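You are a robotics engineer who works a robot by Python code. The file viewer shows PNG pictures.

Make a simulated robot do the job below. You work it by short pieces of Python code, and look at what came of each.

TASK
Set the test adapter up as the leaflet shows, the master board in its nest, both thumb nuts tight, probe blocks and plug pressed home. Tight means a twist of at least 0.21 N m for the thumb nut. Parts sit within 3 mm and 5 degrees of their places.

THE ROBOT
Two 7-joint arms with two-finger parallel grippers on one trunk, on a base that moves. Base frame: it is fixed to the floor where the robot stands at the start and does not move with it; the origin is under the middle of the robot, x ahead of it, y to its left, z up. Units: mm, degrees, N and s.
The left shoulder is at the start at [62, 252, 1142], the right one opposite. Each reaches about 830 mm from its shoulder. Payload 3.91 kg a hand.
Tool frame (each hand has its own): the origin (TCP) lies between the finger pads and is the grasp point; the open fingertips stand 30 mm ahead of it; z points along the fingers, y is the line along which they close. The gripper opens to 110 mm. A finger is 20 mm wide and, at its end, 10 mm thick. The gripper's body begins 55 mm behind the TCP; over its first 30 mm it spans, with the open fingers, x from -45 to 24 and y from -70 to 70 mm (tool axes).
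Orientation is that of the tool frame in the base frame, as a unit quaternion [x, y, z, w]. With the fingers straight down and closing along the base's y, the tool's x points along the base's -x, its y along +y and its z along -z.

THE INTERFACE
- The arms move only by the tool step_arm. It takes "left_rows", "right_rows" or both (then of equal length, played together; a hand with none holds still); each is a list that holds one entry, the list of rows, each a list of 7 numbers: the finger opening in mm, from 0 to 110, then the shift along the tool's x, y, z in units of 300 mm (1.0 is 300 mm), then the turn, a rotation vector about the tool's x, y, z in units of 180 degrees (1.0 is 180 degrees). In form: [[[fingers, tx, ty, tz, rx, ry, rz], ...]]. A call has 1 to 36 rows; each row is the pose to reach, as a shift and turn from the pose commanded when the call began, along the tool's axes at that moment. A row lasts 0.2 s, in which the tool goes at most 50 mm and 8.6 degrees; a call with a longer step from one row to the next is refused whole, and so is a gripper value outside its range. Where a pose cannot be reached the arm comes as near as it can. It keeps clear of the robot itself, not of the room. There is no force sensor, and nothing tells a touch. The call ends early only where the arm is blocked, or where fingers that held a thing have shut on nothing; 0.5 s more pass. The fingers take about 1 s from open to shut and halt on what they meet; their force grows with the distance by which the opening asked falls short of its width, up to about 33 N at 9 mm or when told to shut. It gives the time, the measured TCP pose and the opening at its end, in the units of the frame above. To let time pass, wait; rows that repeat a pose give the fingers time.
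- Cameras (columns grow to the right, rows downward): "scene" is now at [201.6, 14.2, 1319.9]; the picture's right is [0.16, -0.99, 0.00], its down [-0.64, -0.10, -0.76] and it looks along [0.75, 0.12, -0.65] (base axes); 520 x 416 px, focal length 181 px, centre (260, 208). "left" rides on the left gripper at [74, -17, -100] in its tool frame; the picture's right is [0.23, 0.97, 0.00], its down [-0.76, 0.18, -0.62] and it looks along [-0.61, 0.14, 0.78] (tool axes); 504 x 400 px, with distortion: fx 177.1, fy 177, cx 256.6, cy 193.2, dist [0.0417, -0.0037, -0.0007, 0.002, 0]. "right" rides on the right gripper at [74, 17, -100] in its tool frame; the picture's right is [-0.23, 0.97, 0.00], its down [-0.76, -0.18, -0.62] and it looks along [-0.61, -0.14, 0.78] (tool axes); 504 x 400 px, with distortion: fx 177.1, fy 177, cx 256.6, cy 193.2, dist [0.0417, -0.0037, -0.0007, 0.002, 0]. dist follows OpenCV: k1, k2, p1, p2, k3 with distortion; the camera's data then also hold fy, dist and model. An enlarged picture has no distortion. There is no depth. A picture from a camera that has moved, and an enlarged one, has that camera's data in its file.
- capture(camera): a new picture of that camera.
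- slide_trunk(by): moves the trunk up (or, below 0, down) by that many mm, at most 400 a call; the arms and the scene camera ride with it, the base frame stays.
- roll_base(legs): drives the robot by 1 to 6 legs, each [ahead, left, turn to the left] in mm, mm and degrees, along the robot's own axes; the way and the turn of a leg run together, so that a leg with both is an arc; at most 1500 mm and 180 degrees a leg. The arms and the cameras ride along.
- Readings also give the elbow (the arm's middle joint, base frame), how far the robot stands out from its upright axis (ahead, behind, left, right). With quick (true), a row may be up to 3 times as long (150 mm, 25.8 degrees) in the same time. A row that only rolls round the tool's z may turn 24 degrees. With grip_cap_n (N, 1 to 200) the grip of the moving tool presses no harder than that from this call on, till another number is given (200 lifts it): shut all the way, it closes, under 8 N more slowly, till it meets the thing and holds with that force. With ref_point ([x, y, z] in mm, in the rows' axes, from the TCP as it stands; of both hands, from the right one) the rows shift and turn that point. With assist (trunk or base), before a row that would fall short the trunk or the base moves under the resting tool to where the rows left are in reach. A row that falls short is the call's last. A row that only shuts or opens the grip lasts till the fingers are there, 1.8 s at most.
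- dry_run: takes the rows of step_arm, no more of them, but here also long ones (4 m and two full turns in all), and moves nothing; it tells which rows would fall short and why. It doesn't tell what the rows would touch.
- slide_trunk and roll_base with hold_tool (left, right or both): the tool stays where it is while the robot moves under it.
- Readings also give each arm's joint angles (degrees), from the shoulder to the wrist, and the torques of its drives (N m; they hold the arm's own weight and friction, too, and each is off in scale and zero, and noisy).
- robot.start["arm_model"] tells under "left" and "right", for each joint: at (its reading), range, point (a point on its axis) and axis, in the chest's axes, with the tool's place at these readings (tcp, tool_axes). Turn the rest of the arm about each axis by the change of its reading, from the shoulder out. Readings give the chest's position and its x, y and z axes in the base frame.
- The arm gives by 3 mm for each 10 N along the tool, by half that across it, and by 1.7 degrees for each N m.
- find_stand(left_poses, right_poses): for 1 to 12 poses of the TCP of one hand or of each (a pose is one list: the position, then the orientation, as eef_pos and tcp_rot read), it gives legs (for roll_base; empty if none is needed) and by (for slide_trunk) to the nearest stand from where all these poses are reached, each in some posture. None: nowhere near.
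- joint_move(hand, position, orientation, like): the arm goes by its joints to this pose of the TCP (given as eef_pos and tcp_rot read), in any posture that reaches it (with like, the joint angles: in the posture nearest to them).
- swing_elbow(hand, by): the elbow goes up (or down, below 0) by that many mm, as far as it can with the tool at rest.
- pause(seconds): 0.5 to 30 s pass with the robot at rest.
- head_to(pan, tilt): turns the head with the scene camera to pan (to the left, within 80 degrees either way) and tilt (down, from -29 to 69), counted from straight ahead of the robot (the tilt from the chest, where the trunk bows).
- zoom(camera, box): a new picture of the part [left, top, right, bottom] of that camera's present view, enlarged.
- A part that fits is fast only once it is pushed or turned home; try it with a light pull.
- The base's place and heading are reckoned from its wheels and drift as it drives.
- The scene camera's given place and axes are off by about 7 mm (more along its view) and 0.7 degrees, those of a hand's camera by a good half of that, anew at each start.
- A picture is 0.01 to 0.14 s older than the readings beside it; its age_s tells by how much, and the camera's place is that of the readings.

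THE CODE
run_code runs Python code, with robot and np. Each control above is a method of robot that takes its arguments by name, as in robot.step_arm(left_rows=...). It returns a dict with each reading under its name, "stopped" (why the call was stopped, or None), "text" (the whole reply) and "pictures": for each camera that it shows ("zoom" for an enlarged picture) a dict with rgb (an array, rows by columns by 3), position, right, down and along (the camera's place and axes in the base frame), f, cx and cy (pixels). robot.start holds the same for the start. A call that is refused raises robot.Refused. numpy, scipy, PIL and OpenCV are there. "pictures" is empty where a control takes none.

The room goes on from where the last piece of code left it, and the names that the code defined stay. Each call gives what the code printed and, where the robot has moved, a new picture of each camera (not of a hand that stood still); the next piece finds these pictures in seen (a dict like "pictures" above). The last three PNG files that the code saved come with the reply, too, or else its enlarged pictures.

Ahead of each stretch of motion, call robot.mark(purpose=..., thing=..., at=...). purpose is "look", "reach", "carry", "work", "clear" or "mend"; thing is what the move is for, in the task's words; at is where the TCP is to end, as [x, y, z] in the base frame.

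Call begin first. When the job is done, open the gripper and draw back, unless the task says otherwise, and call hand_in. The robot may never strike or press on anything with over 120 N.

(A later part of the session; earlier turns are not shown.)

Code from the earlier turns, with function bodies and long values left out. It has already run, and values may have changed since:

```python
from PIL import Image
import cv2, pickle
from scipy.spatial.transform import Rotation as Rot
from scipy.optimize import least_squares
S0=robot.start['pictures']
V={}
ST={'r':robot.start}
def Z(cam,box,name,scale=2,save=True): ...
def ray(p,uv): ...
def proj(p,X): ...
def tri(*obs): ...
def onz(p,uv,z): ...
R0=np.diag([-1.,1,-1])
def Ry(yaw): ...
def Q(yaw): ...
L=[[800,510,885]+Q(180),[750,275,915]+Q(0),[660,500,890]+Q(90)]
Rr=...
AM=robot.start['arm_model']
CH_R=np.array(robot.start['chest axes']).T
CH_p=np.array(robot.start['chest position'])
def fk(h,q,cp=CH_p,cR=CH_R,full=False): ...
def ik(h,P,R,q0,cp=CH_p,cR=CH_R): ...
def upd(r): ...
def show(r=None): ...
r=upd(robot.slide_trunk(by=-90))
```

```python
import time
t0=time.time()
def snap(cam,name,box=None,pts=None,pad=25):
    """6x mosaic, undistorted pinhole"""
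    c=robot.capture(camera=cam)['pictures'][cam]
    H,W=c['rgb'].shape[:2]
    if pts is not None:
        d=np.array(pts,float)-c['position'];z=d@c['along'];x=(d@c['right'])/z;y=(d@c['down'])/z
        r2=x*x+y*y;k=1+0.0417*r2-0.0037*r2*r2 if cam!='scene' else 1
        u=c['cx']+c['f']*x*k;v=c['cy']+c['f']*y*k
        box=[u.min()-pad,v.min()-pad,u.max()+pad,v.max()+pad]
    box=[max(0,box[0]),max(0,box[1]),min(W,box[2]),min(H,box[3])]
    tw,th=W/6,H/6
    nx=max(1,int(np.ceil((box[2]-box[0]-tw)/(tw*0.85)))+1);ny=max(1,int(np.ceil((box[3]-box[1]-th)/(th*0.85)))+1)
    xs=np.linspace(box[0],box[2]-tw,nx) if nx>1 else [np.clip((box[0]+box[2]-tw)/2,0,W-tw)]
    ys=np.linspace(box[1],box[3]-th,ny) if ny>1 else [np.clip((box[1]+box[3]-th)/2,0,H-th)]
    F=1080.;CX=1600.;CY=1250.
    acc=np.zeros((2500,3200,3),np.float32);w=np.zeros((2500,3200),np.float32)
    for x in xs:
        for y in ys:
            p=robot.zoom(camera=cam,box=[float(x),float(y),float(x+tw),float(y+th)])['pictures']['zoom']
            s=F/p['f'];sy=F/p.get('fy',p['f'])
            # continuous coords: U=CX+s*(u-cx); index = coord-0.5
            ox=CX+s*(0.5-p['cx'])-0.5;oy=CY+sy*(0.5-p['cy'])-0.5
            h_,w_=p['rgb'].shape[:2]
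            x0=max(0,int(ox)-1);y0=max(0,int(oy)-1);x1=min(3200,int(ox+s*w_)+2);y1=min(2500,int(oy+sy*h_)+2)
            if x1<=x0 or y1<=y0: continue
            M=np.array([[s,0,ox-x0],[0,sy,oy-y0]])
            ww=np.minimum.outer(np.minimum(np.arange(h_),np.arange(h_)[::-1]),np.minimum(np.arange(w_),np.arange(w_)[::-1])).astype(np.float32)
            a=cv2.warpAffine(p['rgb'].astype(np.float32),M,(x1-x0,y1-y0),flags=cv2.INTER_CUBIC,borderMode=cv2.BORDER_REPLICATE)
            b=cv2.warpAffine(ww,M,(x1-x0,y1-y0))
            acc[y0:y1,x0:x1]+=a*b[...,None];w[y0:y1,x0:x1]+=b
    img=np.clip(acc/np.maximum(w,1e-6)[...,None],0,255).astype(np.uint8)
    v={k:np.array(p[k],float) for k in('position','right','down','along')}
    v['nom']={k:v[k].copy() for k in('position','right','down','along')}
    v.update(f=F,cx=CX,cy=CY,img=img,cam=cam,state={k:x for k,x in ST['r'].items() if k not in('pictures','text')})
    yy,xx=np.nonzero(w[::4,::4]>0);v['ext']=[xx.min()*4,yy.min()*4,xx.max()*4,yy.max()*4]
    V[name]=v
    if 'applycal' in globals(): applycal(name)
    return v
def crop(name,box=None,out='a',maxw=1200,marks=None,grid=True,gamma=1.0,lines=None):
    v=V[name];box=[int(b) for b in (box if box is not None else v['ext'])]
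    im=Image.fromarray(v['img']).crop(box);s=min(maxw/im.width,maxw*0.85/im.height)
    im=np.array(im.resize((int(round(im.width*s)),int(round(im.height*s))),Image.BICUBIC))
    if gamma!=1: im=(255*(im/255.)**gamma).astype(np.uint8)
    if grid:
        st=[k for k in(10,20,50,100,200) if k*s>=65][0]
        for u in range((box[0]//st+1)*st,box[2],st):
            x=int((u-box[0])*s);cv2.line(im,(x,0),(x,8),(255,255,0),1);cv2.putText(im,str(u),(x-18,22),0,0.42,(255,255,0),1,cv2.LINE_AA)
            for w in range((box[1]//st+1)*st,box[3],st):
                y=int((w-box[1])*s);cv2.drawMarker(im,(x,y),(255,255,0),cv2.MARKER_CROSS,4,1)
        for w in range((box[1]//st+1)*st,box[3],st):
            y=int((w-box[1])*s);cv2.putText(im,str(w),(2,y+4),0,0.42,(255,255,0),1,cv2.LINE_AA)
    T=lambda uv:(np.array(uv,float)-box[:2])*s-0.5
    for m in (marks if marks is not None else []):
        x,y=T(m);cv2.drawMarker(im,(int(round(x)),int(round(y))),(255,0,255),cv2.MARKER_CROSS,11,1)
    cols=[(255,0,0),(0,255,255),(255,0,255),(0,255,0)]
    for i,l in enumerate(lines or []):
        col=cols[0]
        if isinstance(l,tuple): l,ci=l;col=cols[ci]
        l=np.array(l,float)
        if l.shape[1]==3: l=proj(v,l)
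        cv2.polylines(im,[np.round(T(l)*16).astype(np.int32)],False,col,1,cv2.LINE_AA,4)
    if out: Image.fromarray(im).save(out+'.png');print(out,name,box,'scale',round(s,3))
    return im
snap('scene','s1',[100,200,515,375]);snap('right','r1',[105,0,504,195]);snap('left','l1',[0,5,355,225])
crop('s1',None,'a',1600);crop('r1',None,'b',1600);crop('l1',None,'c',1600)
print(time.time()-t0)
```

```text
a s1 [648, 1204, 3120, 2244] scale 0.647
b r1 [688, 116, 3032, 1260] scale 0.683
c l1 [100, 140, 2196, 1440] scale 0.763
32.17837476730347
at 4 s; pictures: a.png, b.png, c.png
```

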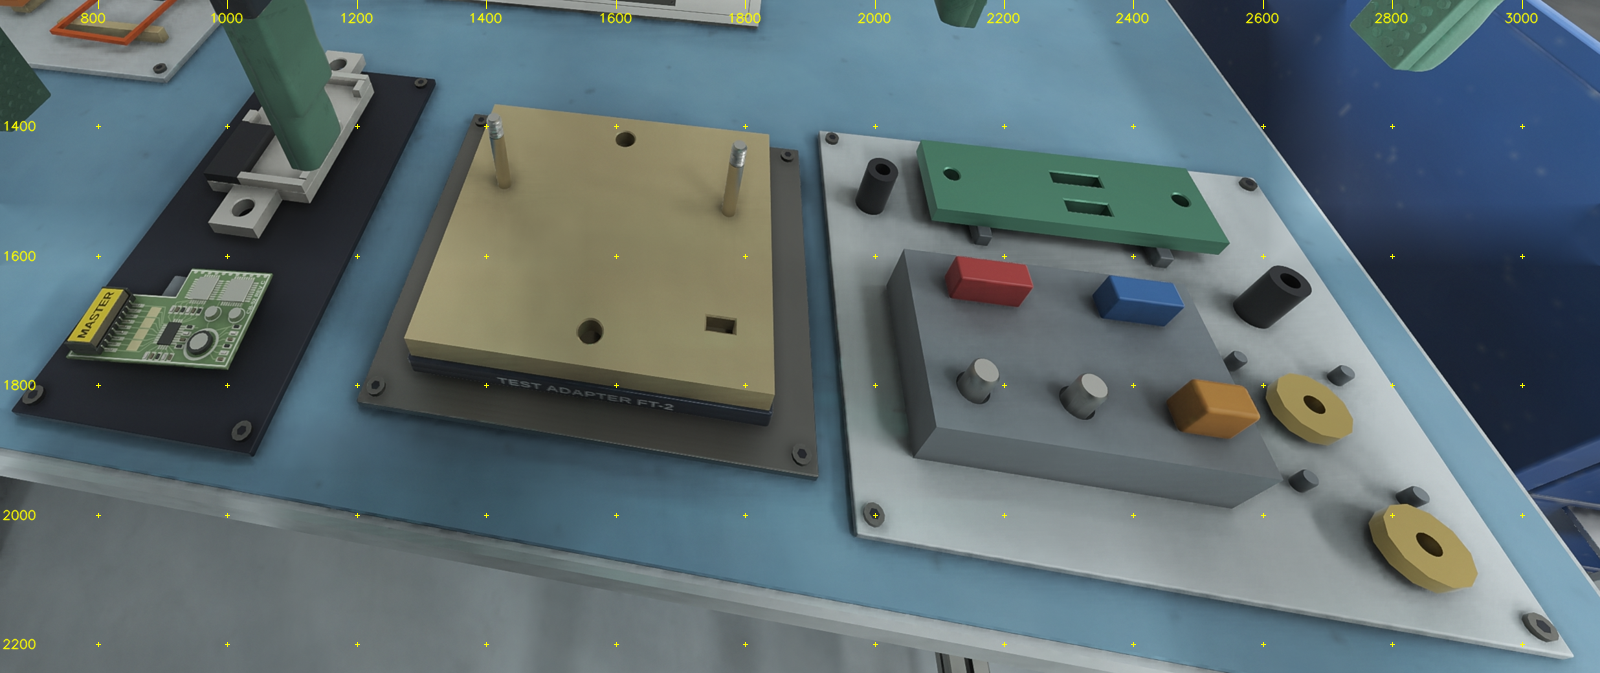

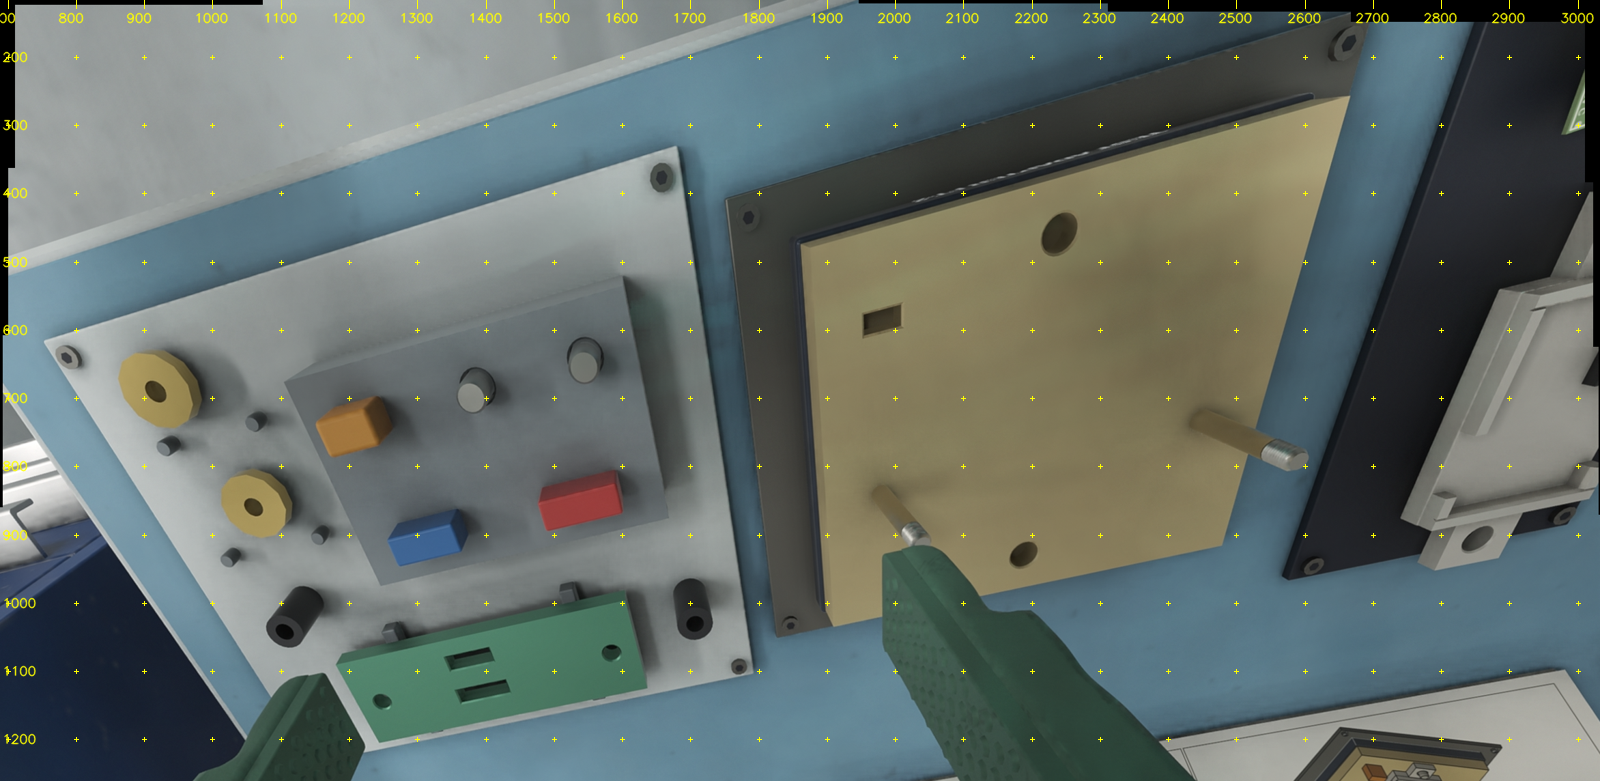

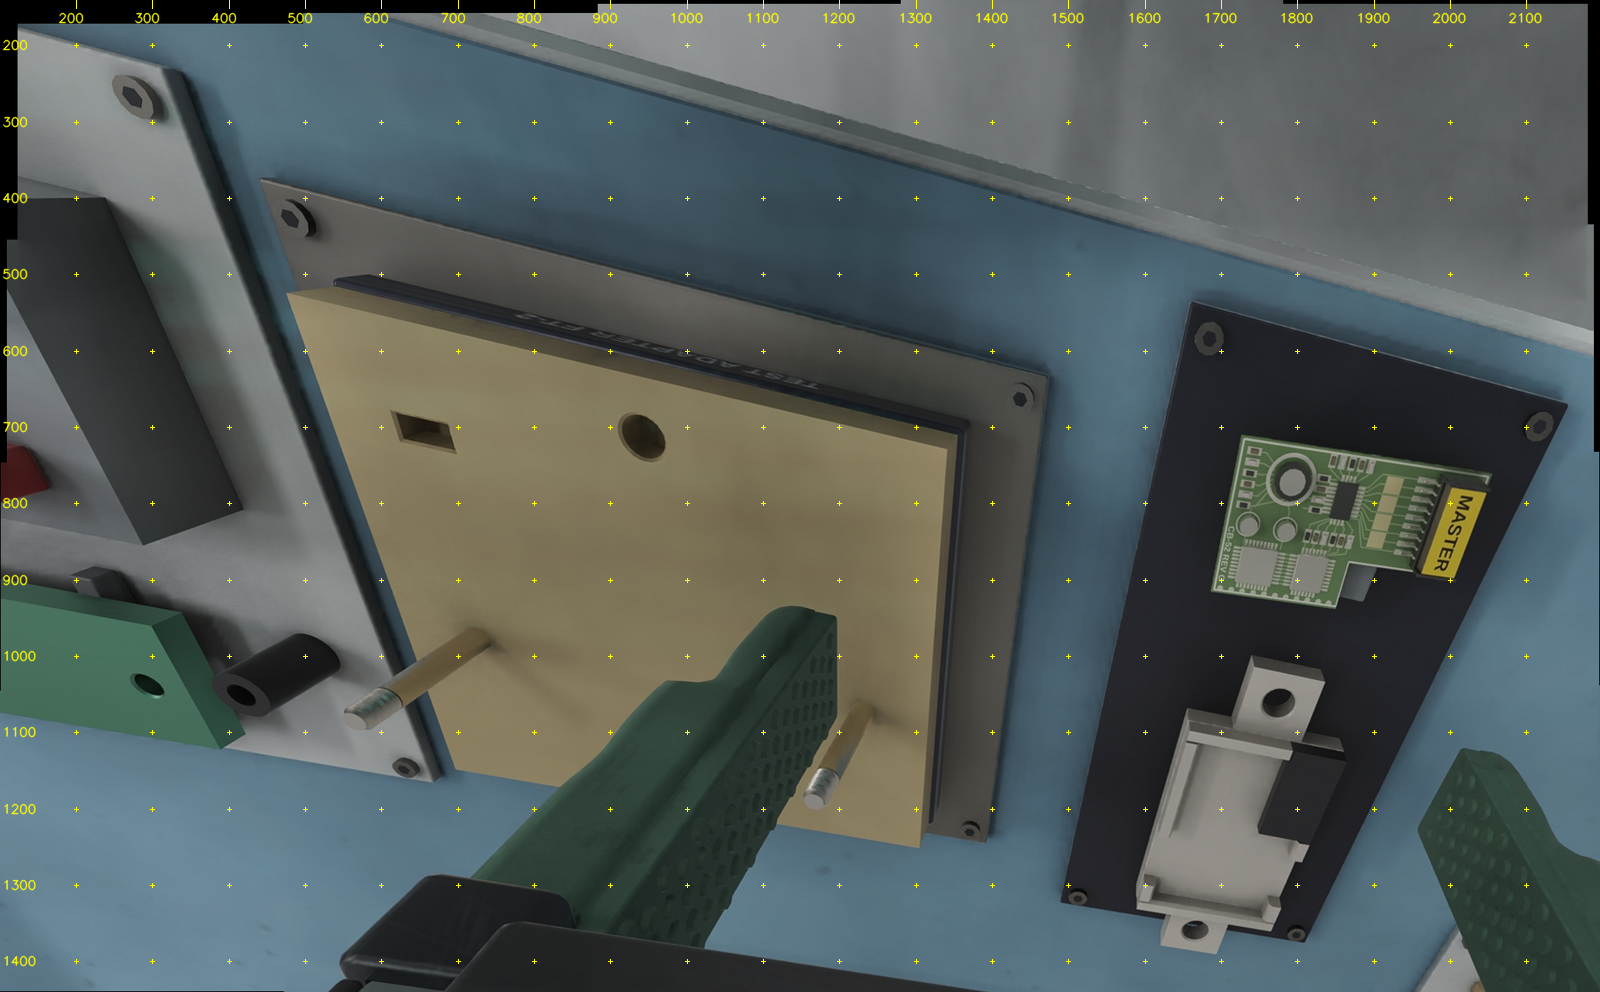

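```python
OBS={}
def D(box,s,d): return {k:np.array(box[:2])+np.array(v)/s for k,v in d.items()}
def blob(name,uv,r=9):
    g=V[name]['img'].astype(np.float32).mean(2) if 'g' not in V[name] else V[name]['g']
    uv=np.array(uv,float)
    for it in range(3):
        n=2*r+1
        p=cv2.getRectSubPix(g,(n,n),tuple(uv-0.5));p=cv2.resize(cv2.GaussianBlur(p,(0,0),0.7),None,fx=4,fy=4,interpolation=cv2.INTER_CUBIC)
        c=2*n;yy,xx=np.mgrid[:4*n,:4*n]+0.5;rr=np.hypot(xx-c,yy-c)/4
        lo=np.median(p[rr<2]);hi=np.percentile(p[(rr>r*0.6)&(rr<r)],50)
        m=((p<(lo+hi)/2)&(rr<r)).astype(np.uint8);_,lab=cv2.connectedComponents(m)
        if lab[c,c]==0: return uv
        m=lab==lab[c,c];uv=uv+(np.array([xx[m].mean(),yy[m].mean()])-c)/4
    return uv
def sheet(items,out='a',r=25,k=4,cols=7):
    tiles=[]
    for name,lab,uv in items:
        M=np.array([[k,0,k*(r-(uv[0]-0.5))-0.5],[0,k,k*(r-(uv[1]-0.5))-0.5]],float)
        p=cv2.warpAffine(V[name]['img'],M,(2*r*k,2*r*k),flags=cv2.INTER_CUBIC).astype(np.float32)
        lo,hi=np.percentile(p,[0.5,99.5]);p=np.clip((p-lo)/(hi-lo+1e-3)*230+10,0,255).astype(np.uint8)
        c=r*k
        for a,b in[((c-14,c),(c-3,c)),((c+3,c),(c+14,c)),((c,c-14),(c,c-3)),((c,c+3),(c,c+14))]: cv2.line(p,a,b,(255,0,0),1)
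        cv2.putText(p,name+' '+lab,(3,13),0,0.45,(255,255,0),1,cv2.LINE_AA);p[0]=255;p[:,0]=255;tiles.append(p)
    cols=min(cols,len(tiles))
    while len(tiles)%cols: tiles.append(np.zeros_like(tiles[0]))
    Image.fromarray(np.vstack([np.hstack(tiles[i:i+cols]) for i in range(0,len(tiles),cols)])).save(out+'.png')
    global LAST; LAST[out]=(list(items),r,k,cols)
LAST={}
def fix(out,d):
    """d: list of sheet pixel positions -> updates OBS"""
    items,r,k,cols=LAST[out];n=2*r*k
    for x,y in d:
        i=int(y//n)*cols+int(x//n);name,lab,uv=items[i]
        OBS.setdefault(name,{})[lab]=np.array(uv)+(np.array([x%n,y%n])-n/2)/k
OBS['s1']=D([648,1204],1600/2472,dict(tFL=(873,514),tFR=(1542,626),tBL=(832,137),tBR=(1248,183),aFR=(802,453),aFL=(375,385),aBR=(787,155),aBL=(481,119),kFR=(241,430),kFL=(32,392),kBR=(420,82),cFR=(774,394),cFL=(405,339),cBR=(769,134),cBL=(495,104),hF=(590,331),hB=(625,139),n1=(1429,544),n2=(1314,404),bL=(951,174),bR=(1180,200),sL=(883,169),sR=(1292,281),eF=(243,208),eB=(338,64)))
OBS['r1']=D([688,116],1600/2344,dict(tFL=(662,177),tFR=(67,357),tBL=(739,666),aFR=(748,217),aFL=(1348,43),aBR=(790,624),kBR=(1314,566),kBL=(1565,516),cFR=(813,245),cFL=(1350,96),cBR=(833,626),cBL=(1222,545),hF=(1059,233),hB=(1023,554),n1=(155,391),n2=(253,507),bL=(611,652),bR=(382,701),sL=(695,623),sR=(284,631),eB=(1477,538)))
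OBS['l1']=D([100,140],1600/2096,dict(tFL=(132,96),tBL=(404,767),aFR=(290,218),aFL=(1020,398),aBL=(969,831),kFR=(1209,338),kFL=(1540,426),kBR=(1078,897),kBL=(1296,935),cFR=(286,293),cFL=(947,449),cBR=(456,768),cBL=(919,848),hF=(642,437),bL=(147,685),sL=(241,695),eF=(1278,702),eB=(1195,930)))
for n,o in zip(['s1','r1','l1'],'abc'):
    sheet([(n,k,uv) for k,uv in OBS[n].items()],o,r=36,k=3)
```

```text
at 4 s; pictures: a.png, b.png, c.png
```

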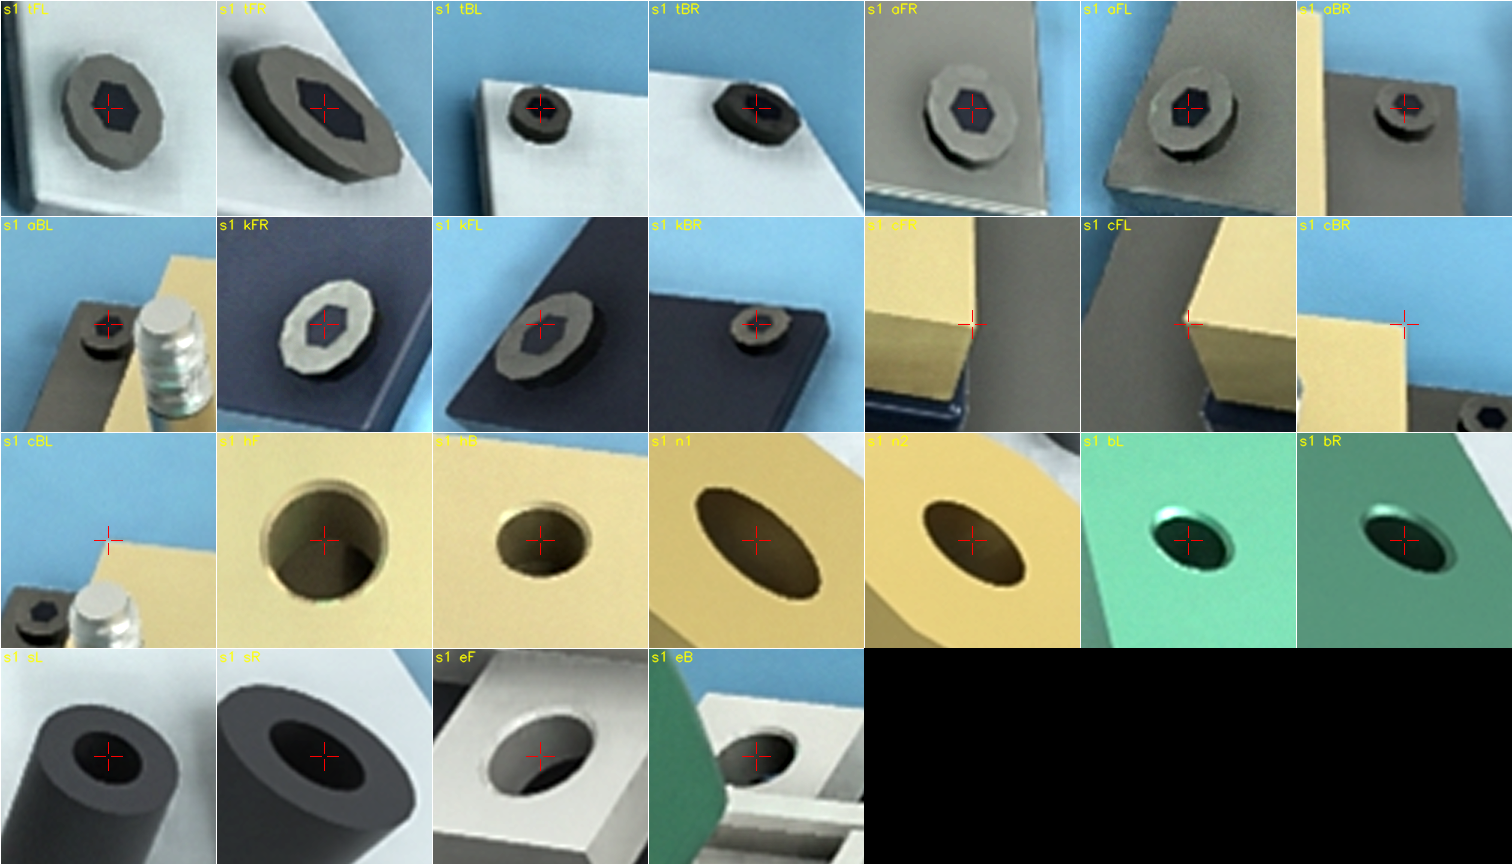

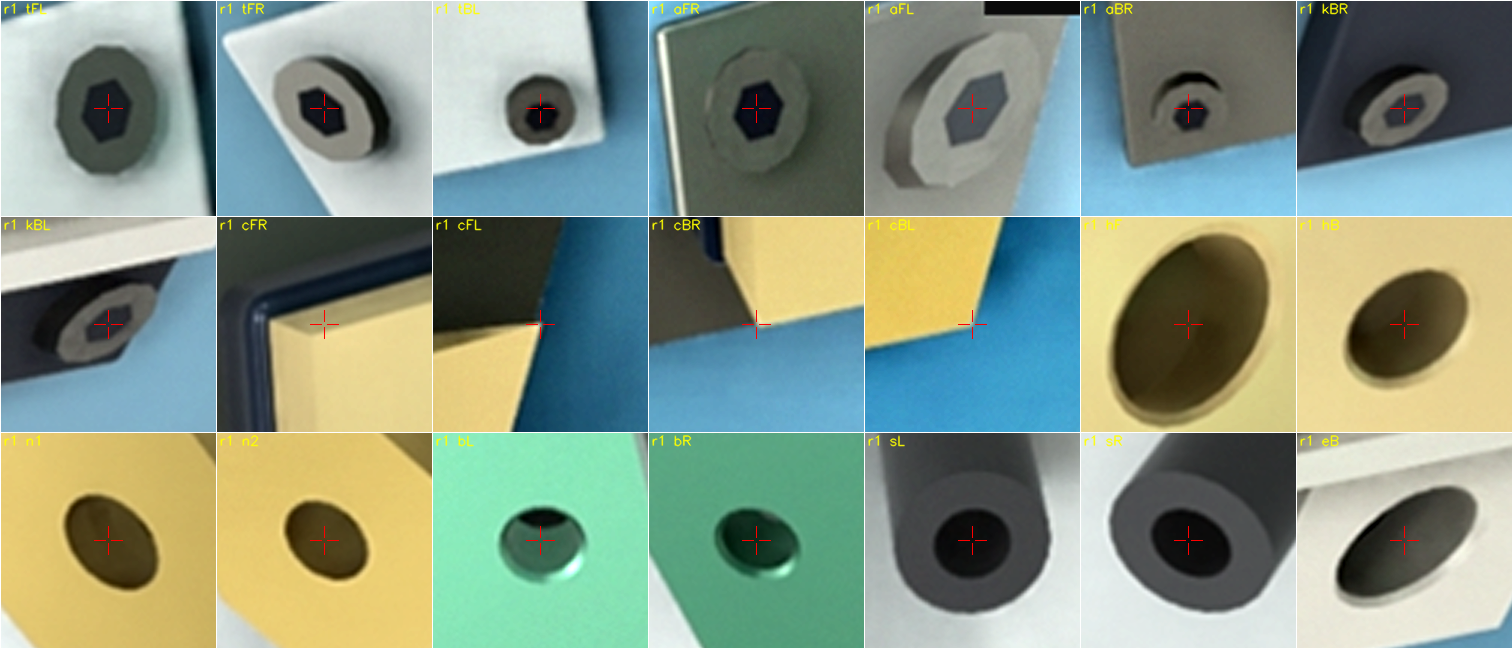

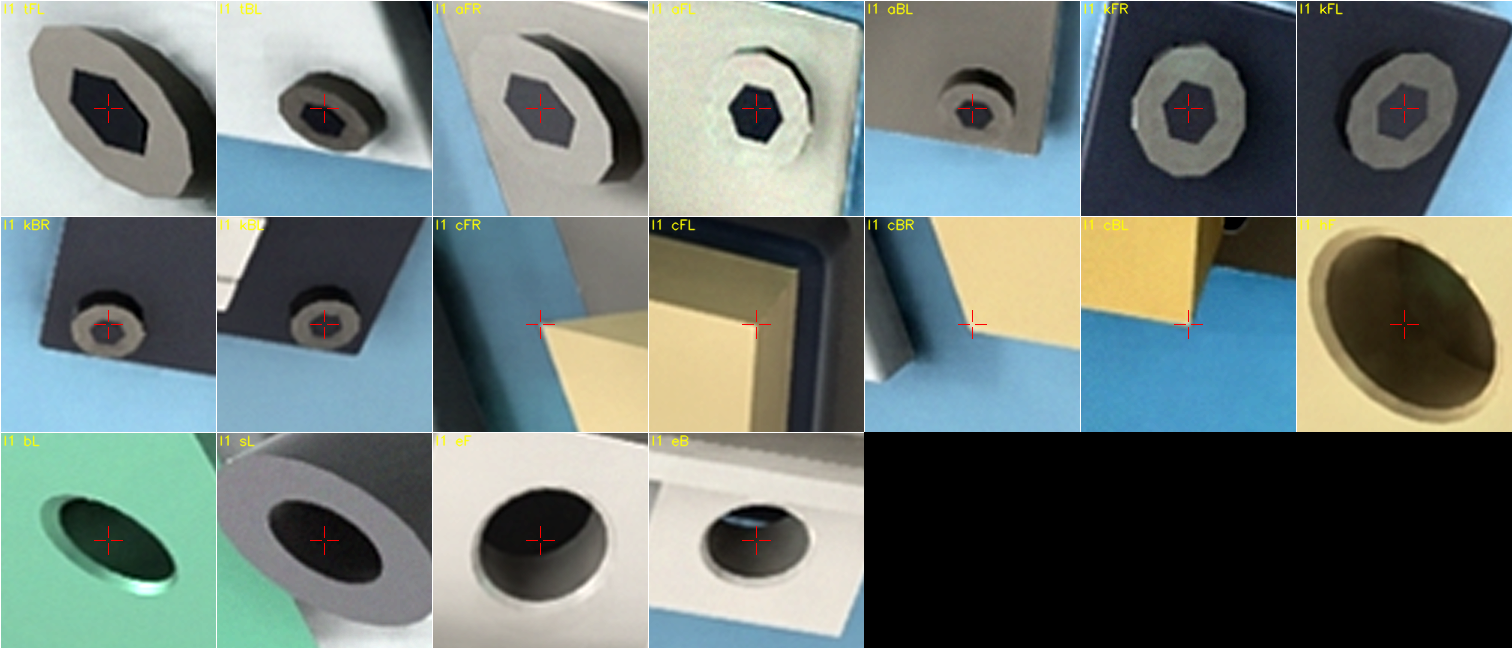

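```python
fix('a',[(115,107),(331,111),(541,109),(762,108),(971,110),(1191,107),(1406,107),(108,324),(328,328),(544,335),(760,326),(975,327),(1187,319),(1404,324),(107,541),(324,541),(543,539),(758,543),(974,543),(1192,538),(1407,539),(107,757),(317,755),(541,752),(757,756)])
fix('b',[(107,110),(323,110),(541,116),(758,111),(976,109),(1190,116),(1404,110),(108,323),(308,335),(542,324),(757,326),(975,326),(1194,325),(1408,329),(111,542),(326,540),(543,545),(757,543),(972,543),(1191,543),(1408,547)])
fix('c',[(110,112),(323,118),(539,111),(755,114),(974,116),(1189,113),(1402,111),(107,331),(325,325),(540,326),(757,327),(972,333),(1189,325),(1402,326),(109,544),(326,542),(541,548),(757,545)])
CAL={c:np.zeros(6) for c in('scene','left','right')};VC={};LM={}
def camRT(name,cal=None,vc=None):
    v=V[name];n=v['nom'];R=np.stack([n['right'],n['down'],n['along']],1)
    if 'Rn' not in v: u,_,w=np.linalg.svd(R);v['Rn']=u@w
    R=v['Rn']
    c=CAL[v['cam']] if cal is None else cal;e=VC.get(name,np.zeros(6)) if vc is None else vc
    return n['position']+R@c[:3]+e[:3], cv2.Rodrigues(np.radians(e[3:]))[0]@R@cv2.Rodrigues(np.radians(c[3:]))[0]
def applycal(name):
    p,R=camRT(name);V[name].update(position=p,right=R[:,0],down=R[:,1],along=R[:,2])
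# nominal mounts from start data
MOUNT={}
for h in('left','right'):
    s=robot.start;Rt=Rot.from_quat(s[h+'_tcp_rot']).as_matrix();c=S0[h]
    print(h,Rt.T@(c['position']-s[h+'_eef_pos']),(Rt.T@np.stack([c['right'],c['down'],c['along']],1)).T.round(4))
    s=ST['r'];Rt=Rot.from_quat(s[h+'_tcp_rot']).as_matrix();c=V[h[0]+'1']['nom']
    print(h,Rt.T@(c['position']-s[h+'_eef_pos']),(Rt.T@np.stack([c['right'],c['down'],c['along']],1)).T.round(4))
LEVEL=[['tFL','tFR','tBL','tBR','aFR','aFL','aBR','aBL','kFR','kFL','kBR','kBL'],['cFR','cFL','cBR','cBL','hF','hB'],['bL','bR'],['n1','n2'],['sL','sR'],['eF','eB']]
EXTRA=[]
def BA(sp=0.25,sr=0.06,verbose=True):
    names=[n for n in OBS if len(OBS[n])];cnt={}
    for n in names:
        for k in OBS[n]: cnt.setdefault(k,[]).append(n)
    lms=[k for k in cnt if len(cnt[k])>=2]
    for k in lms:
        if k not in LM: LM[k]=tri(*[(n,OBS[n][k]) for n in cnt[k]])[0]
    cams=list(CAL);li={k:i for i,k in enumerate(lms)}
    x0=np.concatenate([CAL[c] for c in cams]+[VC.get(n,np.zeros(6)) for n in names]+[LM[k] for k in lms])
    ob={n:([li[k] for k in OBS[n] if k in li],np.array([OBS[n][k] for k in OBS[n] if k in li])) for n in names}
    def un(x): return dict(zip(cams,x[:18].reshape(3,6))),dict(zip(names,x[18:18+6*len(names)].reshape(-1,6))),x[18+6*len(names):].reshape(-1,3)
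    def f(x,det=False):
        cal,vc,X=un(x);r=[];dd={}
        for n in names:
            p,R=camRT(n,cal[V[n]['cam']],vc[n]);q=(X[ob[n][0]]-p)@R
            e=1080*q[:,:2]/q[:,2:]+[1600,1250]-ob[n][1];dd[n]=e;r.append(e.ravel()/0.6)
            r.append(vc[n]/np.array([sp]*3+[sr]*3))
        for c in cams: r.append(cal[c]/(np.array([4,4,6,.45,.45,.45])*(1 if c=='scene' else 0.6)))
        for g in LEVEL:
            z=np.array([X[li[k],2] for k in g if k in li])
            if len(z)>1: r.append((z-z.mean())/0.2)
        for e in EXTRA: r.append(e(cal,vc,dict(zip(lms,X))))
        return dd if det else np.concatenate(r)
    s=least_squares(f,x0,loss='soft_l1',f_scale=2.5,x_scale='jac',max_nfev=30)
    cal,vc,X=un(s.x);CAL.update(cal);VC.update(vc);LM.update(dict(zip(lms,X)))
    sd=np.sqrt(np.diag(np.linalg.pinv(s.jac.T@s.jac)));cs,_,Xs=un(sd)
    for n in V:
        if 'nom' in V[n]: applycal(n)
    dd=f(s.x,True)
    for c in cams: print(c,CAL[c].round(2),'+-',cs[c].round(2))
    for n in (names if verbose else names[-4:]):
        e=np.linalg.norm(dd[n],axis=1);print(n,'rms %.2f max %.2f %s'%(np.sqrt((e**2).mean()),e.max(),lms[ob[n][0][e.argmax()]]),VC[n].round(2))
    if verbose:
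        for k in lms: print(k,LM[k].round(1),Xs[li[k]].round(1),end=' | ')
        print()
np.set_printoptions(suppress=True,linewidth=160)
BA()
snap('right','r1f',[130,125,390,250]);snap('left','l1f',[110,125,400,250])
crop('r1f',None,'a',1500,gamma=0.7);crop('l1f',None,'b',1500,gamma=0.7)
```

```text
left [  73.33545413  -17.75412909 -100.36454587] [[ 0.2279  0.9738 -0.0027]
 [-0.7616  0.1764 -0.6236]
 [-0.6067  0.1442  0.7818]]
left [  73.33248861  -16.89472595 -100.36097025] [[ 2.267e-01  9.740e-01 -8.000e-04]
 [-7.624e-01  1.769e-01 -6.225e-01]
 [-6.062e-01  1.417e-01  7.826e-01]]
right [  75.53449833   16.1491655  -100.9491655 ] [[-0.2257  0.9742 -0.0015]
 [-0.7615 -0.1775 -0.6235]
 [-0.6076 -0.1397  0.7819]]
right [  74.99869901   16.7497039  -101.6500987 ] [[-0.2263  0.974  -0.0025]
 [-0.7614 -0.1785 -0.6231]
 [-0.6074 -0.1391  0.7821]]
scene [-2.44 -4.01 -5.14  0.05  0.02  0.17] +- [1.68 1.82 2.47 0.09 0.16 0.14]
left [-0.55 -2.69  0.44 -0.11 -0.07  0.12] +- [2.31 1.8  2.5  0.09 0.14 0.15]
right [ 0.39  1.24  1.76 -0.42  0.26  0.08] +- [2.19 1.9  2.42 0.11 0.13 0.15]
s1 rms 0.37 max 0.90 cFL [ 0.    0.01  0.02  0.   -0.   -0.  ]
r1 rms 0.32 max 1.00 cBR [ 0.02  0.    0.    0.01 -0.02  0.  ]
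l1 rms 0.29 max 0.49 cBR [-0.02 -0.01 -0.02  0.   -0.01 -0.01]
tFL [612.2 128.  851.3] [2.2 2.2 4.6] | tFR [ 612.3 -141.1  851.3] [2.4 4.8 4.6] | tBL [840.4 128.  851.3] [3.8 2.3 4.6] | aFR [632.6 159.5 851.4] [2.2 2.  4.6] | aFL [632.5 377.6 851.3] [2.2 2.2 4.6] | aBR [820.1 159.7 851.2] [3.6 2.1 4.6] | aBL [820.5 377.9 851.3] [3.7 2.3 4.6] | kFR [601.9 434.7 851.2] [2.2 2.6 4.6] | kFL [601.8 551.  851.3] [2.3 3.8 4.6] | kBR [850.6 434.8 851.2] [4.  2.8 4.6] | cFR [644.9 176.8 882.8] [2.3 1.9 4.3] | cFL [644.9 360.3 882.9] [2.3 2.  4.3] | cBR [808.1 176.9 882.9] [3.5 2.  4.3] | cBL [807.7 360.4 883. ] [3.5 2.2 4.3] | hF [662.  268.4 883. ] [2.3 1.7 4.3] | hB [790.6 268.3 882.9] [3.3 1.8 4.3] | n1 [ 632.6 -104.7  862.3] [2.5 4.4 4.6] | n2 [688.4 -90.1 862.3] [2.7 4.3 4.6] | bL [802.8  60.8 870.7] [3.5 2.8 4.5] | bR [802.7 -73.5 870.7] [3.6 4.2 4.5] | sL [789.5 108.  883. ] [3.3 2.4 4.3] | sR [744.7 -97.3 883. ] [3.1 4.4 4.3] | eF [713.1 492.7 870.2] [2.8 3.2 4.5] | eB [841.9 492.9 870.1] [3.9 3.3 4.5] | kBL [850.6 551.  851.2] [4.1 3.9 4.6] | 
a r1f [836, 840, 2400, 1592] scale 0.959
b l1f [716, 840, 2460, 1592] scale 0.86
at 4 s; pictures: a.png, b.png
```

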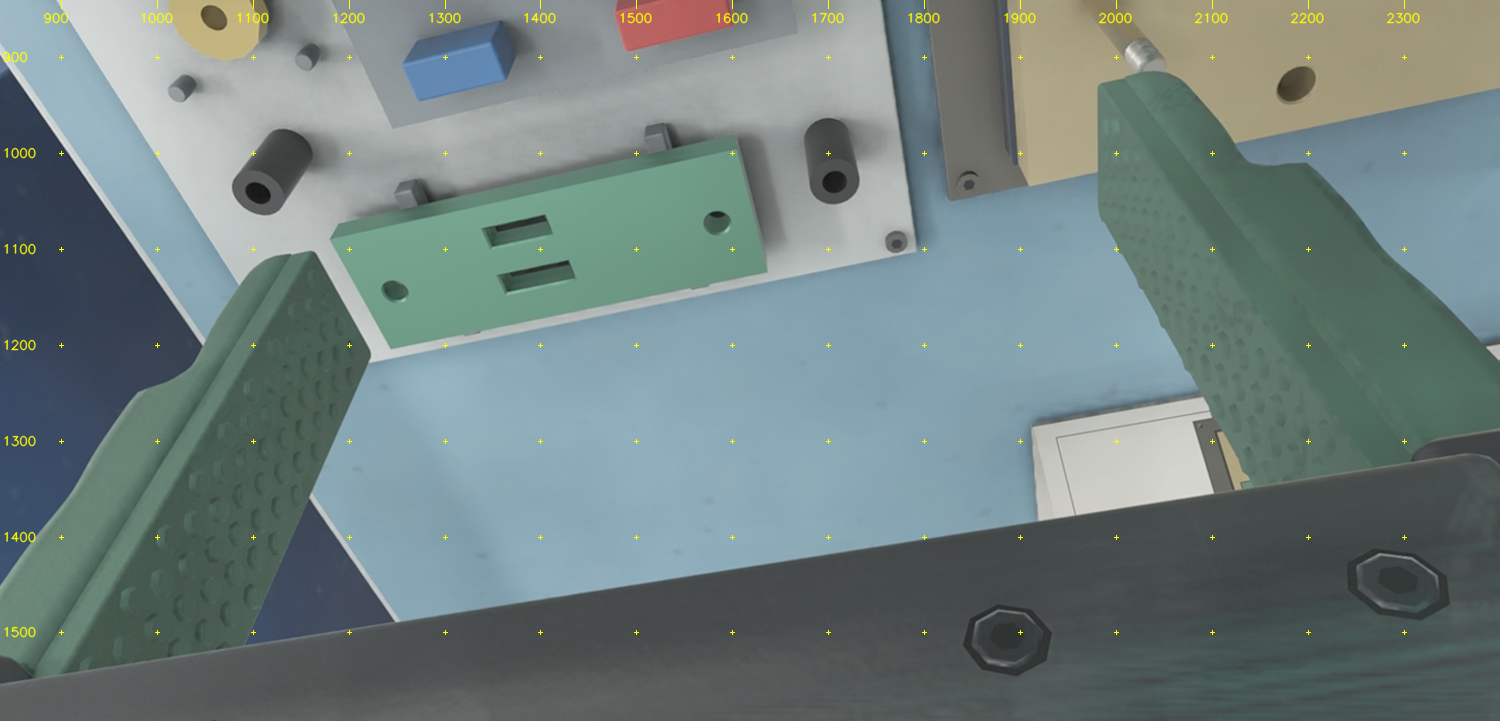

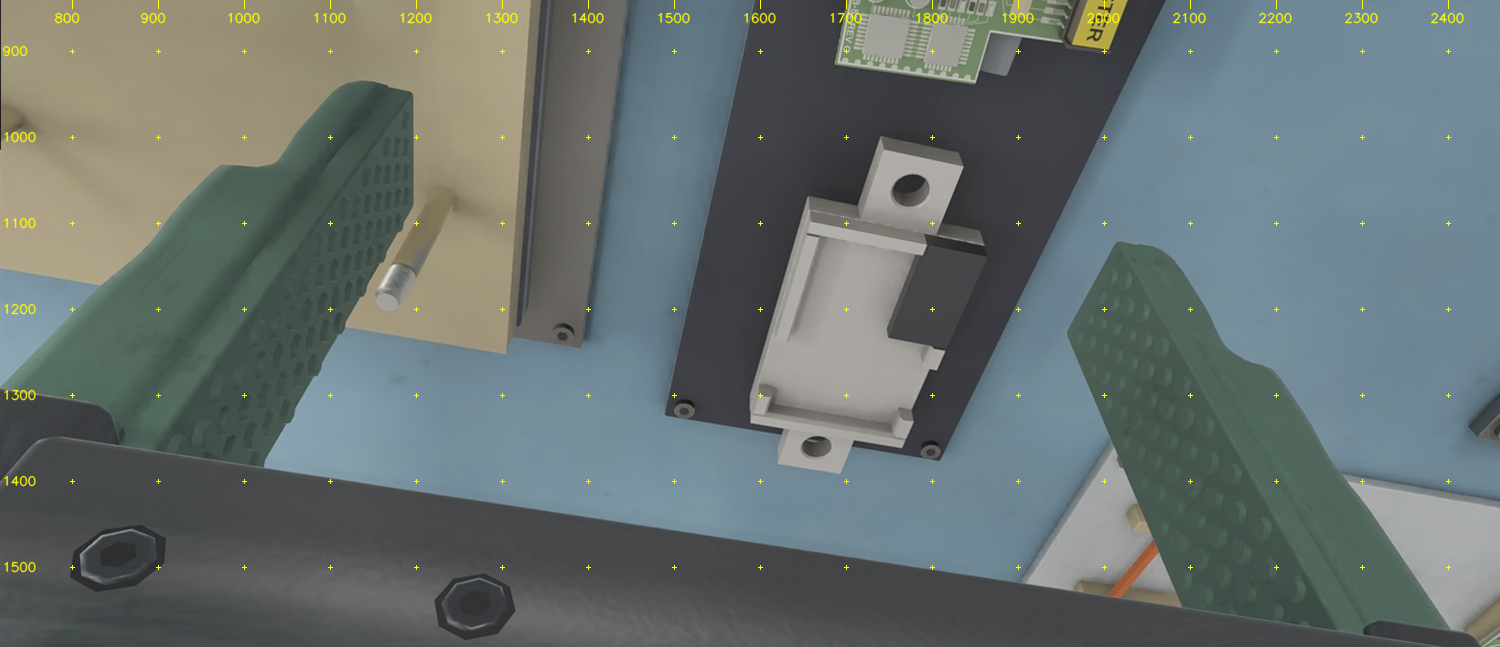

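```python
def orth(R): u,_,w=np.linalg.svd(R);return u@w
MOUNT={'right':(np.array([74.3,17,-100.5]),orth(np.array([[-0.2266,0.974,-0.0019],[-0.7617,-0.1773,-0.6232],[-0.607,-0.1412,0.7821]]).T)),
       'left':(np.array([74.3,-17,-100.5]),orth(np.array([[0.2266,0.974,-0.0019],[-0.7617,0.1773,-0.6232],[-0.607,0.1412,0.7821]]).T))}
def toolpose(name):
    v=V[name];t,Rm=MOUNT[v['cam']];camRT(name);e=VC.get(name,np.zeros(6))
    R=cv2.Rodrigues(np.radians(e[3:]))[0]@v['Rn']@Rm.T
    return v['nom']['position']+e[:3]-R@t,R
def toolray(h,uv):
    t,Rm=MOUNT[h];c=CAL[h];o=t+Rm@c[:3];d=Rm@cv2.Rodrigues(np.radians(c[3:]))[0]@np.array([(uv[0]-1600)/1080,(uv[1]-1250)/1080,1]);return o,d/np.linalg.norm(d)
def toolproj(h,X,c=None):
    t,Rm=MOUNT[h];c=CAL[h] if c is None else c;q=(np.array(X,float)-t-Rm@c[:3])@(Rm@cv2.Rodrigues(np.radians(c[3:]))[0]);return 1080*q[...,:2]/q[...,2:]+[1600,1250]
def scaleprior(cal,vc,X): return np.array([np.linalg.norm(X['tFL']-X['tFR'])-264,np.linalg.norm(X['kFR']-X['kBR'])-244])/0.5
EXTRA[:]=[scaleprior];BA()
FT={'right':[(1163,1102),(1222,1210),(1982,928),(1983,1065)],'left':[(1196,947),(1196,1081),(2017,1121),(1957,1227)]}
for h in FT:
    for uv in FT[h]:
        o,d=toolray(h,uv);print(h,(o+d*(30-o[2])/d[2]).round(1))
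sheet([(h[0]+'1f',str(i),np.array(uv,float)) for h in FT for i,uv in enumerate(FT[h])],'a',r=36,k=4,cols=4)
snap('scene','s1f',[60,150,500,250])
def fingerlines(P,R,gap):
    out=[]
    for s in(-1,1):
        out.append(P+np.array([[10,s*gap/2,0],[10,s*gap/2,30],[-10,s*gap/2,30],[-10,s*gap/2,0]])@R.T)
    return out
crop('s1f',[480,1150,1250,1520],'b',1400,lines=fingerlines(*toolpose('l1'),110),gamma=.7)
crop('s1f',[2050,1000,3050,1400],'c',1400,lines=fingerlines(*toolpose('r1'),110),gamma=.7)
```

```text
scene [-2.61 -4.66 -3.91  0.04  0.02  0.17] +- [1.87 1.77 2.36 0.09 0.16 0.13]
left [-3.25 -2.63 -0.69 -0.11 -0.07  0.11] +- [1.87 1.79 2.38 0.09 0.13 0.15]
right [ 2.67  0.16  1.16 -0.4   0.27  0.08] +- [1.87 1.74 2.38 0.11 0.13 0.15]
s1 rms 0.38 max 0.95 cFL [ 0.    0.01  0.02  0.   -0.   -0.  ]
r1 rms 0.32 max 1.02 cBR [ 0.01  0.02 -0.    0.01 -0.02  0.  ]
l1 rms 0.28 max 0.50 cBR [-0.01 -0.04 -0.01  0.   -0.   -0.01]
tFL [611.3 130.2 857.9] [2.1 1.9 2.2] | tFR [ 611.4 -133.8  857.9] [2.4 1.9 2.2] | tBL [835.4 130.3 857.9] [2.1 2.  2.2] | aFR [631.4 161.2 858. ] [2.1 1.8 2.2] | aFL [631.3 375.3 858. ] [2.1 1.9 2.2] | aBR [815.4 161.4 857.8] [2.1 2.  2.2] | aBL [815.7 375.5 857.9] [2.1 2.  2.2] | kFR [601.2 431.3 857.8] [2.1 1.9 2.2] | kFL [601.1 545.5 857.9] [2.2 2.  2.2] | kBR [845.3 431.4 857.8] [2.2 2.1 2.2] | cFR [643.4 178.1 888.8] [2.  1.8 2.2] | cFL [643.4 358.3 888.9] [2.1 1.9 2.2] | cBR [803.6 178.3 888.9] [2.1 2.  2.2] | cBL [803.2 358.4 889. ] [2.1 2.  2.2] | hF [660.3 268.1 889. ] [2.  1.9 2.2] | hB [786.5 268.  888.9] [2.1 2.  2.2] | n1 [631.4 -98.2 868.7] [2.3 2.  2.3] | n2 [686.1 -83.9 868.7] [2.3 2.  2.3] | bL [798.4  64.3 877. ] [2.2 2.  2.2] | bR [798.4 -67.5 877. ] [2.3 2.1 2.2] | sL [785.4 110.6 889. ] [2.1 2.  2.2] | sR [741.4 -90.8 889. ] [2.3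 2.  2.2] | eF [710.4 488.3 876.5] [2.2 2.  2.2] | eB [836.7 488.5 876.4] [2.2 2.1 2.2] | kBL [845.3 545.5 857.9] [2.3 2.2 2.2] | 
right [ 10.1 -56.5  30. ]
right [ -9.  -56.8  30. ]
right [ 9.9 54.5 30. ]
right [-9.9 54.5 30. ]
left [ 11.2 -57.6  30. ]
left [ -8.4 -57.6  30. ]
left [10.8 54.4 30. ]
left [-8.5 54.2 30. ]
b s1f [480, 1150, 1250, 1520] scale 1.818
c s1f [2050, 1000, 3050, 1400] scale 1.4
at 4 s; pictures: a.png, b.png, c.png
```

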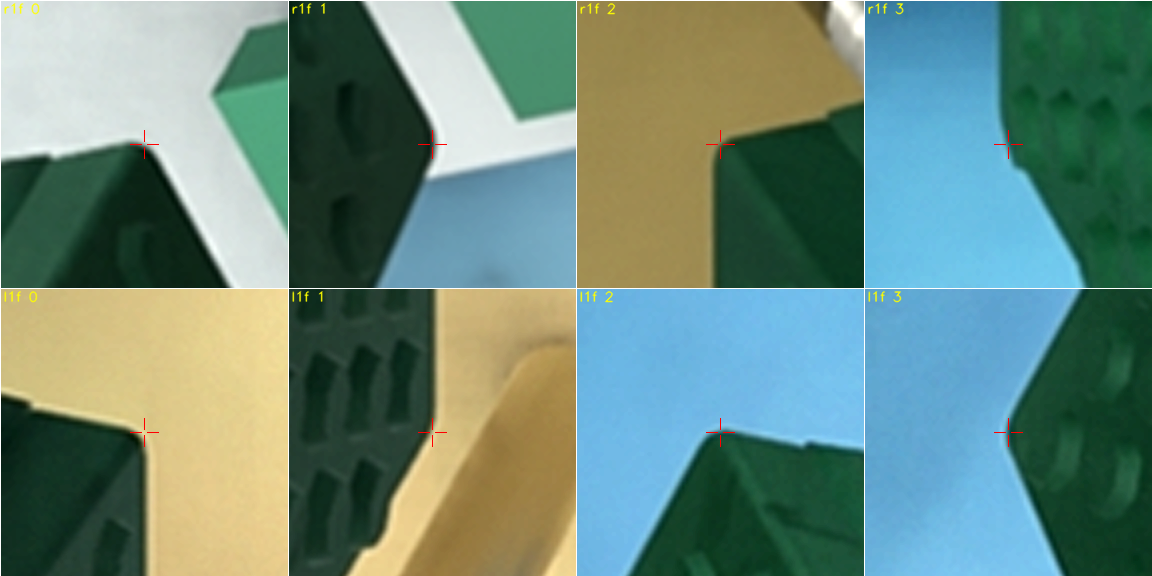

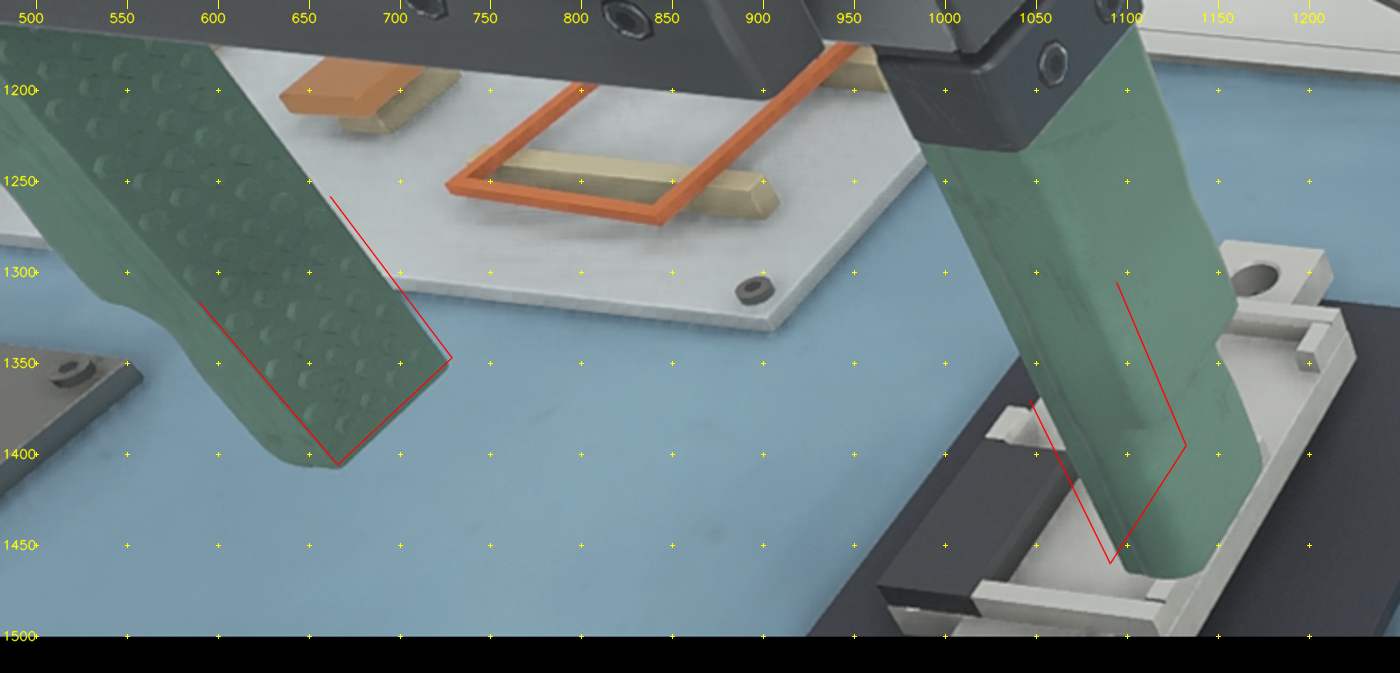

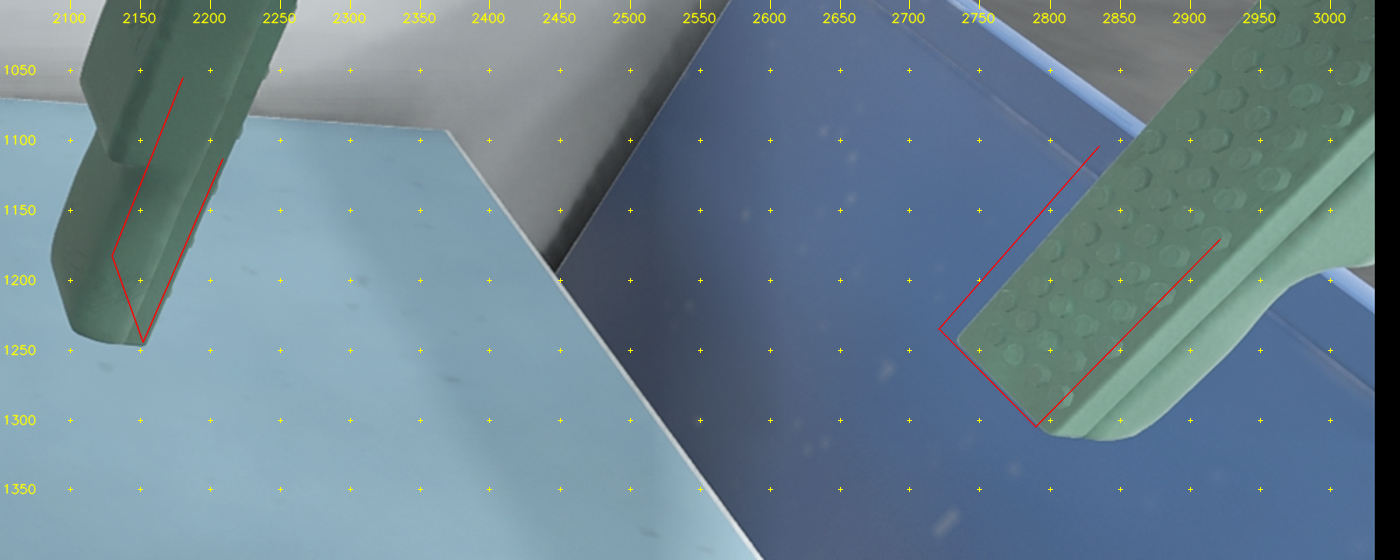

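```python
FX=np.array([[9.6,-55.6,30],[-9.6,-55.6,30],[9.6,55.6,30],[-9.6,55.6,30]])
def fingerprior(cal,vc,X): return np.concatenate([(toolproj(h,FX,cal[h])-FT[h]).ravel()/2.5 for h in FT])
EXTRA[:]=[scaleprior,fingerprior];BA()
crop('s1',[1980,1560,2680,2010],'a',1400)
crop('r1',[1080,490,1700,1000],'b',1400)
crop('l1',[1560,660,2120,1420],'c',1500)
```

```text
scene [-4.11 -5.13 -2.8   0.05  0.09  0.22] +- [0.59 0.55 0.49 0.09 0.1  0.08]
left [-1.76 -1.48  0.85 -0.11 -0.12  0.15] +- [0.31 0.3  0.4  0.09 0.09 0.08]
right [ 4.1   0.11  1.55 -0.42  0.2   0.11] +- [0.29 0.33 0.4  0.1  0.09 0.08]
s1 rms 0.39 max 0.95 cFL [ 0.01  0.02  0.02  0.   -0.   -0.  ]
r1 rms 0.33 max 0.99 cBR [ 0.16  0.11 -0.04  0.04 -0.04 -0.01]
l1 rms 0.29 max 0.49 eB [-0.17 -0.13  0.03 -0.    0.01 -0.03]
tFL [612.2 131.5 857.3] [0.5 0.4 0.6] | tFR [ 612.  -132.7  857.3] [0.7 0.6 0.6] | tBL [836.5 131.3 857.3] [0.6 0.4 0.6] | aFR [632.4 162.5 857.3] [0.4 0.3 0.6] | aFL [632.6 376.8 857.3] [0.4 0.4 0.6] | aBR [816.6 162.4 857.2] [0.6 0.4 0.6] | aBL [817.1 376.8 857.3] [0.6 0.5 0.6] | kFR [602.5 432.9 857.2] [0.4 0.4 0.6] | kFL [602.6 547.2 857.3] [0.5 0.6 0.6] | kBR [846.8 432.7 857.2] [0.6 0.5 0.6] | cFR [644.4 179.5 888.2] [0.4 0.3 0.5] | cFL [644.7 359.8 888.2] [0.4 0.3 0.5] | cBR [804.8 179.4 888.2] [0.5 0.4 0.6] | cBL [804.6 359.7 888.4] [0.5 0.4 0.6] | hF [661.4 269.5 888.3] [0.4 0.3 0.5] | hB [787.7 269.2 888.3] [0.5 0.4 0.6] | n1 [632.  -97.1 868.1] [0.7 0.7 0.9] | n2 [686.8 -82.8 868.1] [0.7 0.7 0.9] | bL [799.4  65.3 876.4] [0.6 0.5 0.7] | bR [799.2 -66.7 876.4] [0.8 0.6 0.7] | sL [786.4 111.7 888.4] [0.6 0.4 0.6] | sR [742.1 -89.9 888.4] [0.7 0.6 0.7] | eF [711.9 489.8 875.8] [0.5 0.5 0.7] | eB [838.3 489.8 875.8] [0.7 0.6 0.6] | kBL [847.  546.8 857.2] [0.7 0.7 0.6] | 
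a s1 [1980, 1560, 2680, 2010] scale 2.0
b r1 [1080, 490, 1700, 1000] scale 2.258
c l1 [1560, 660, 2120, 1420] scale 1.678
at 4 s; pictures: a.png, b.png, c.png
```

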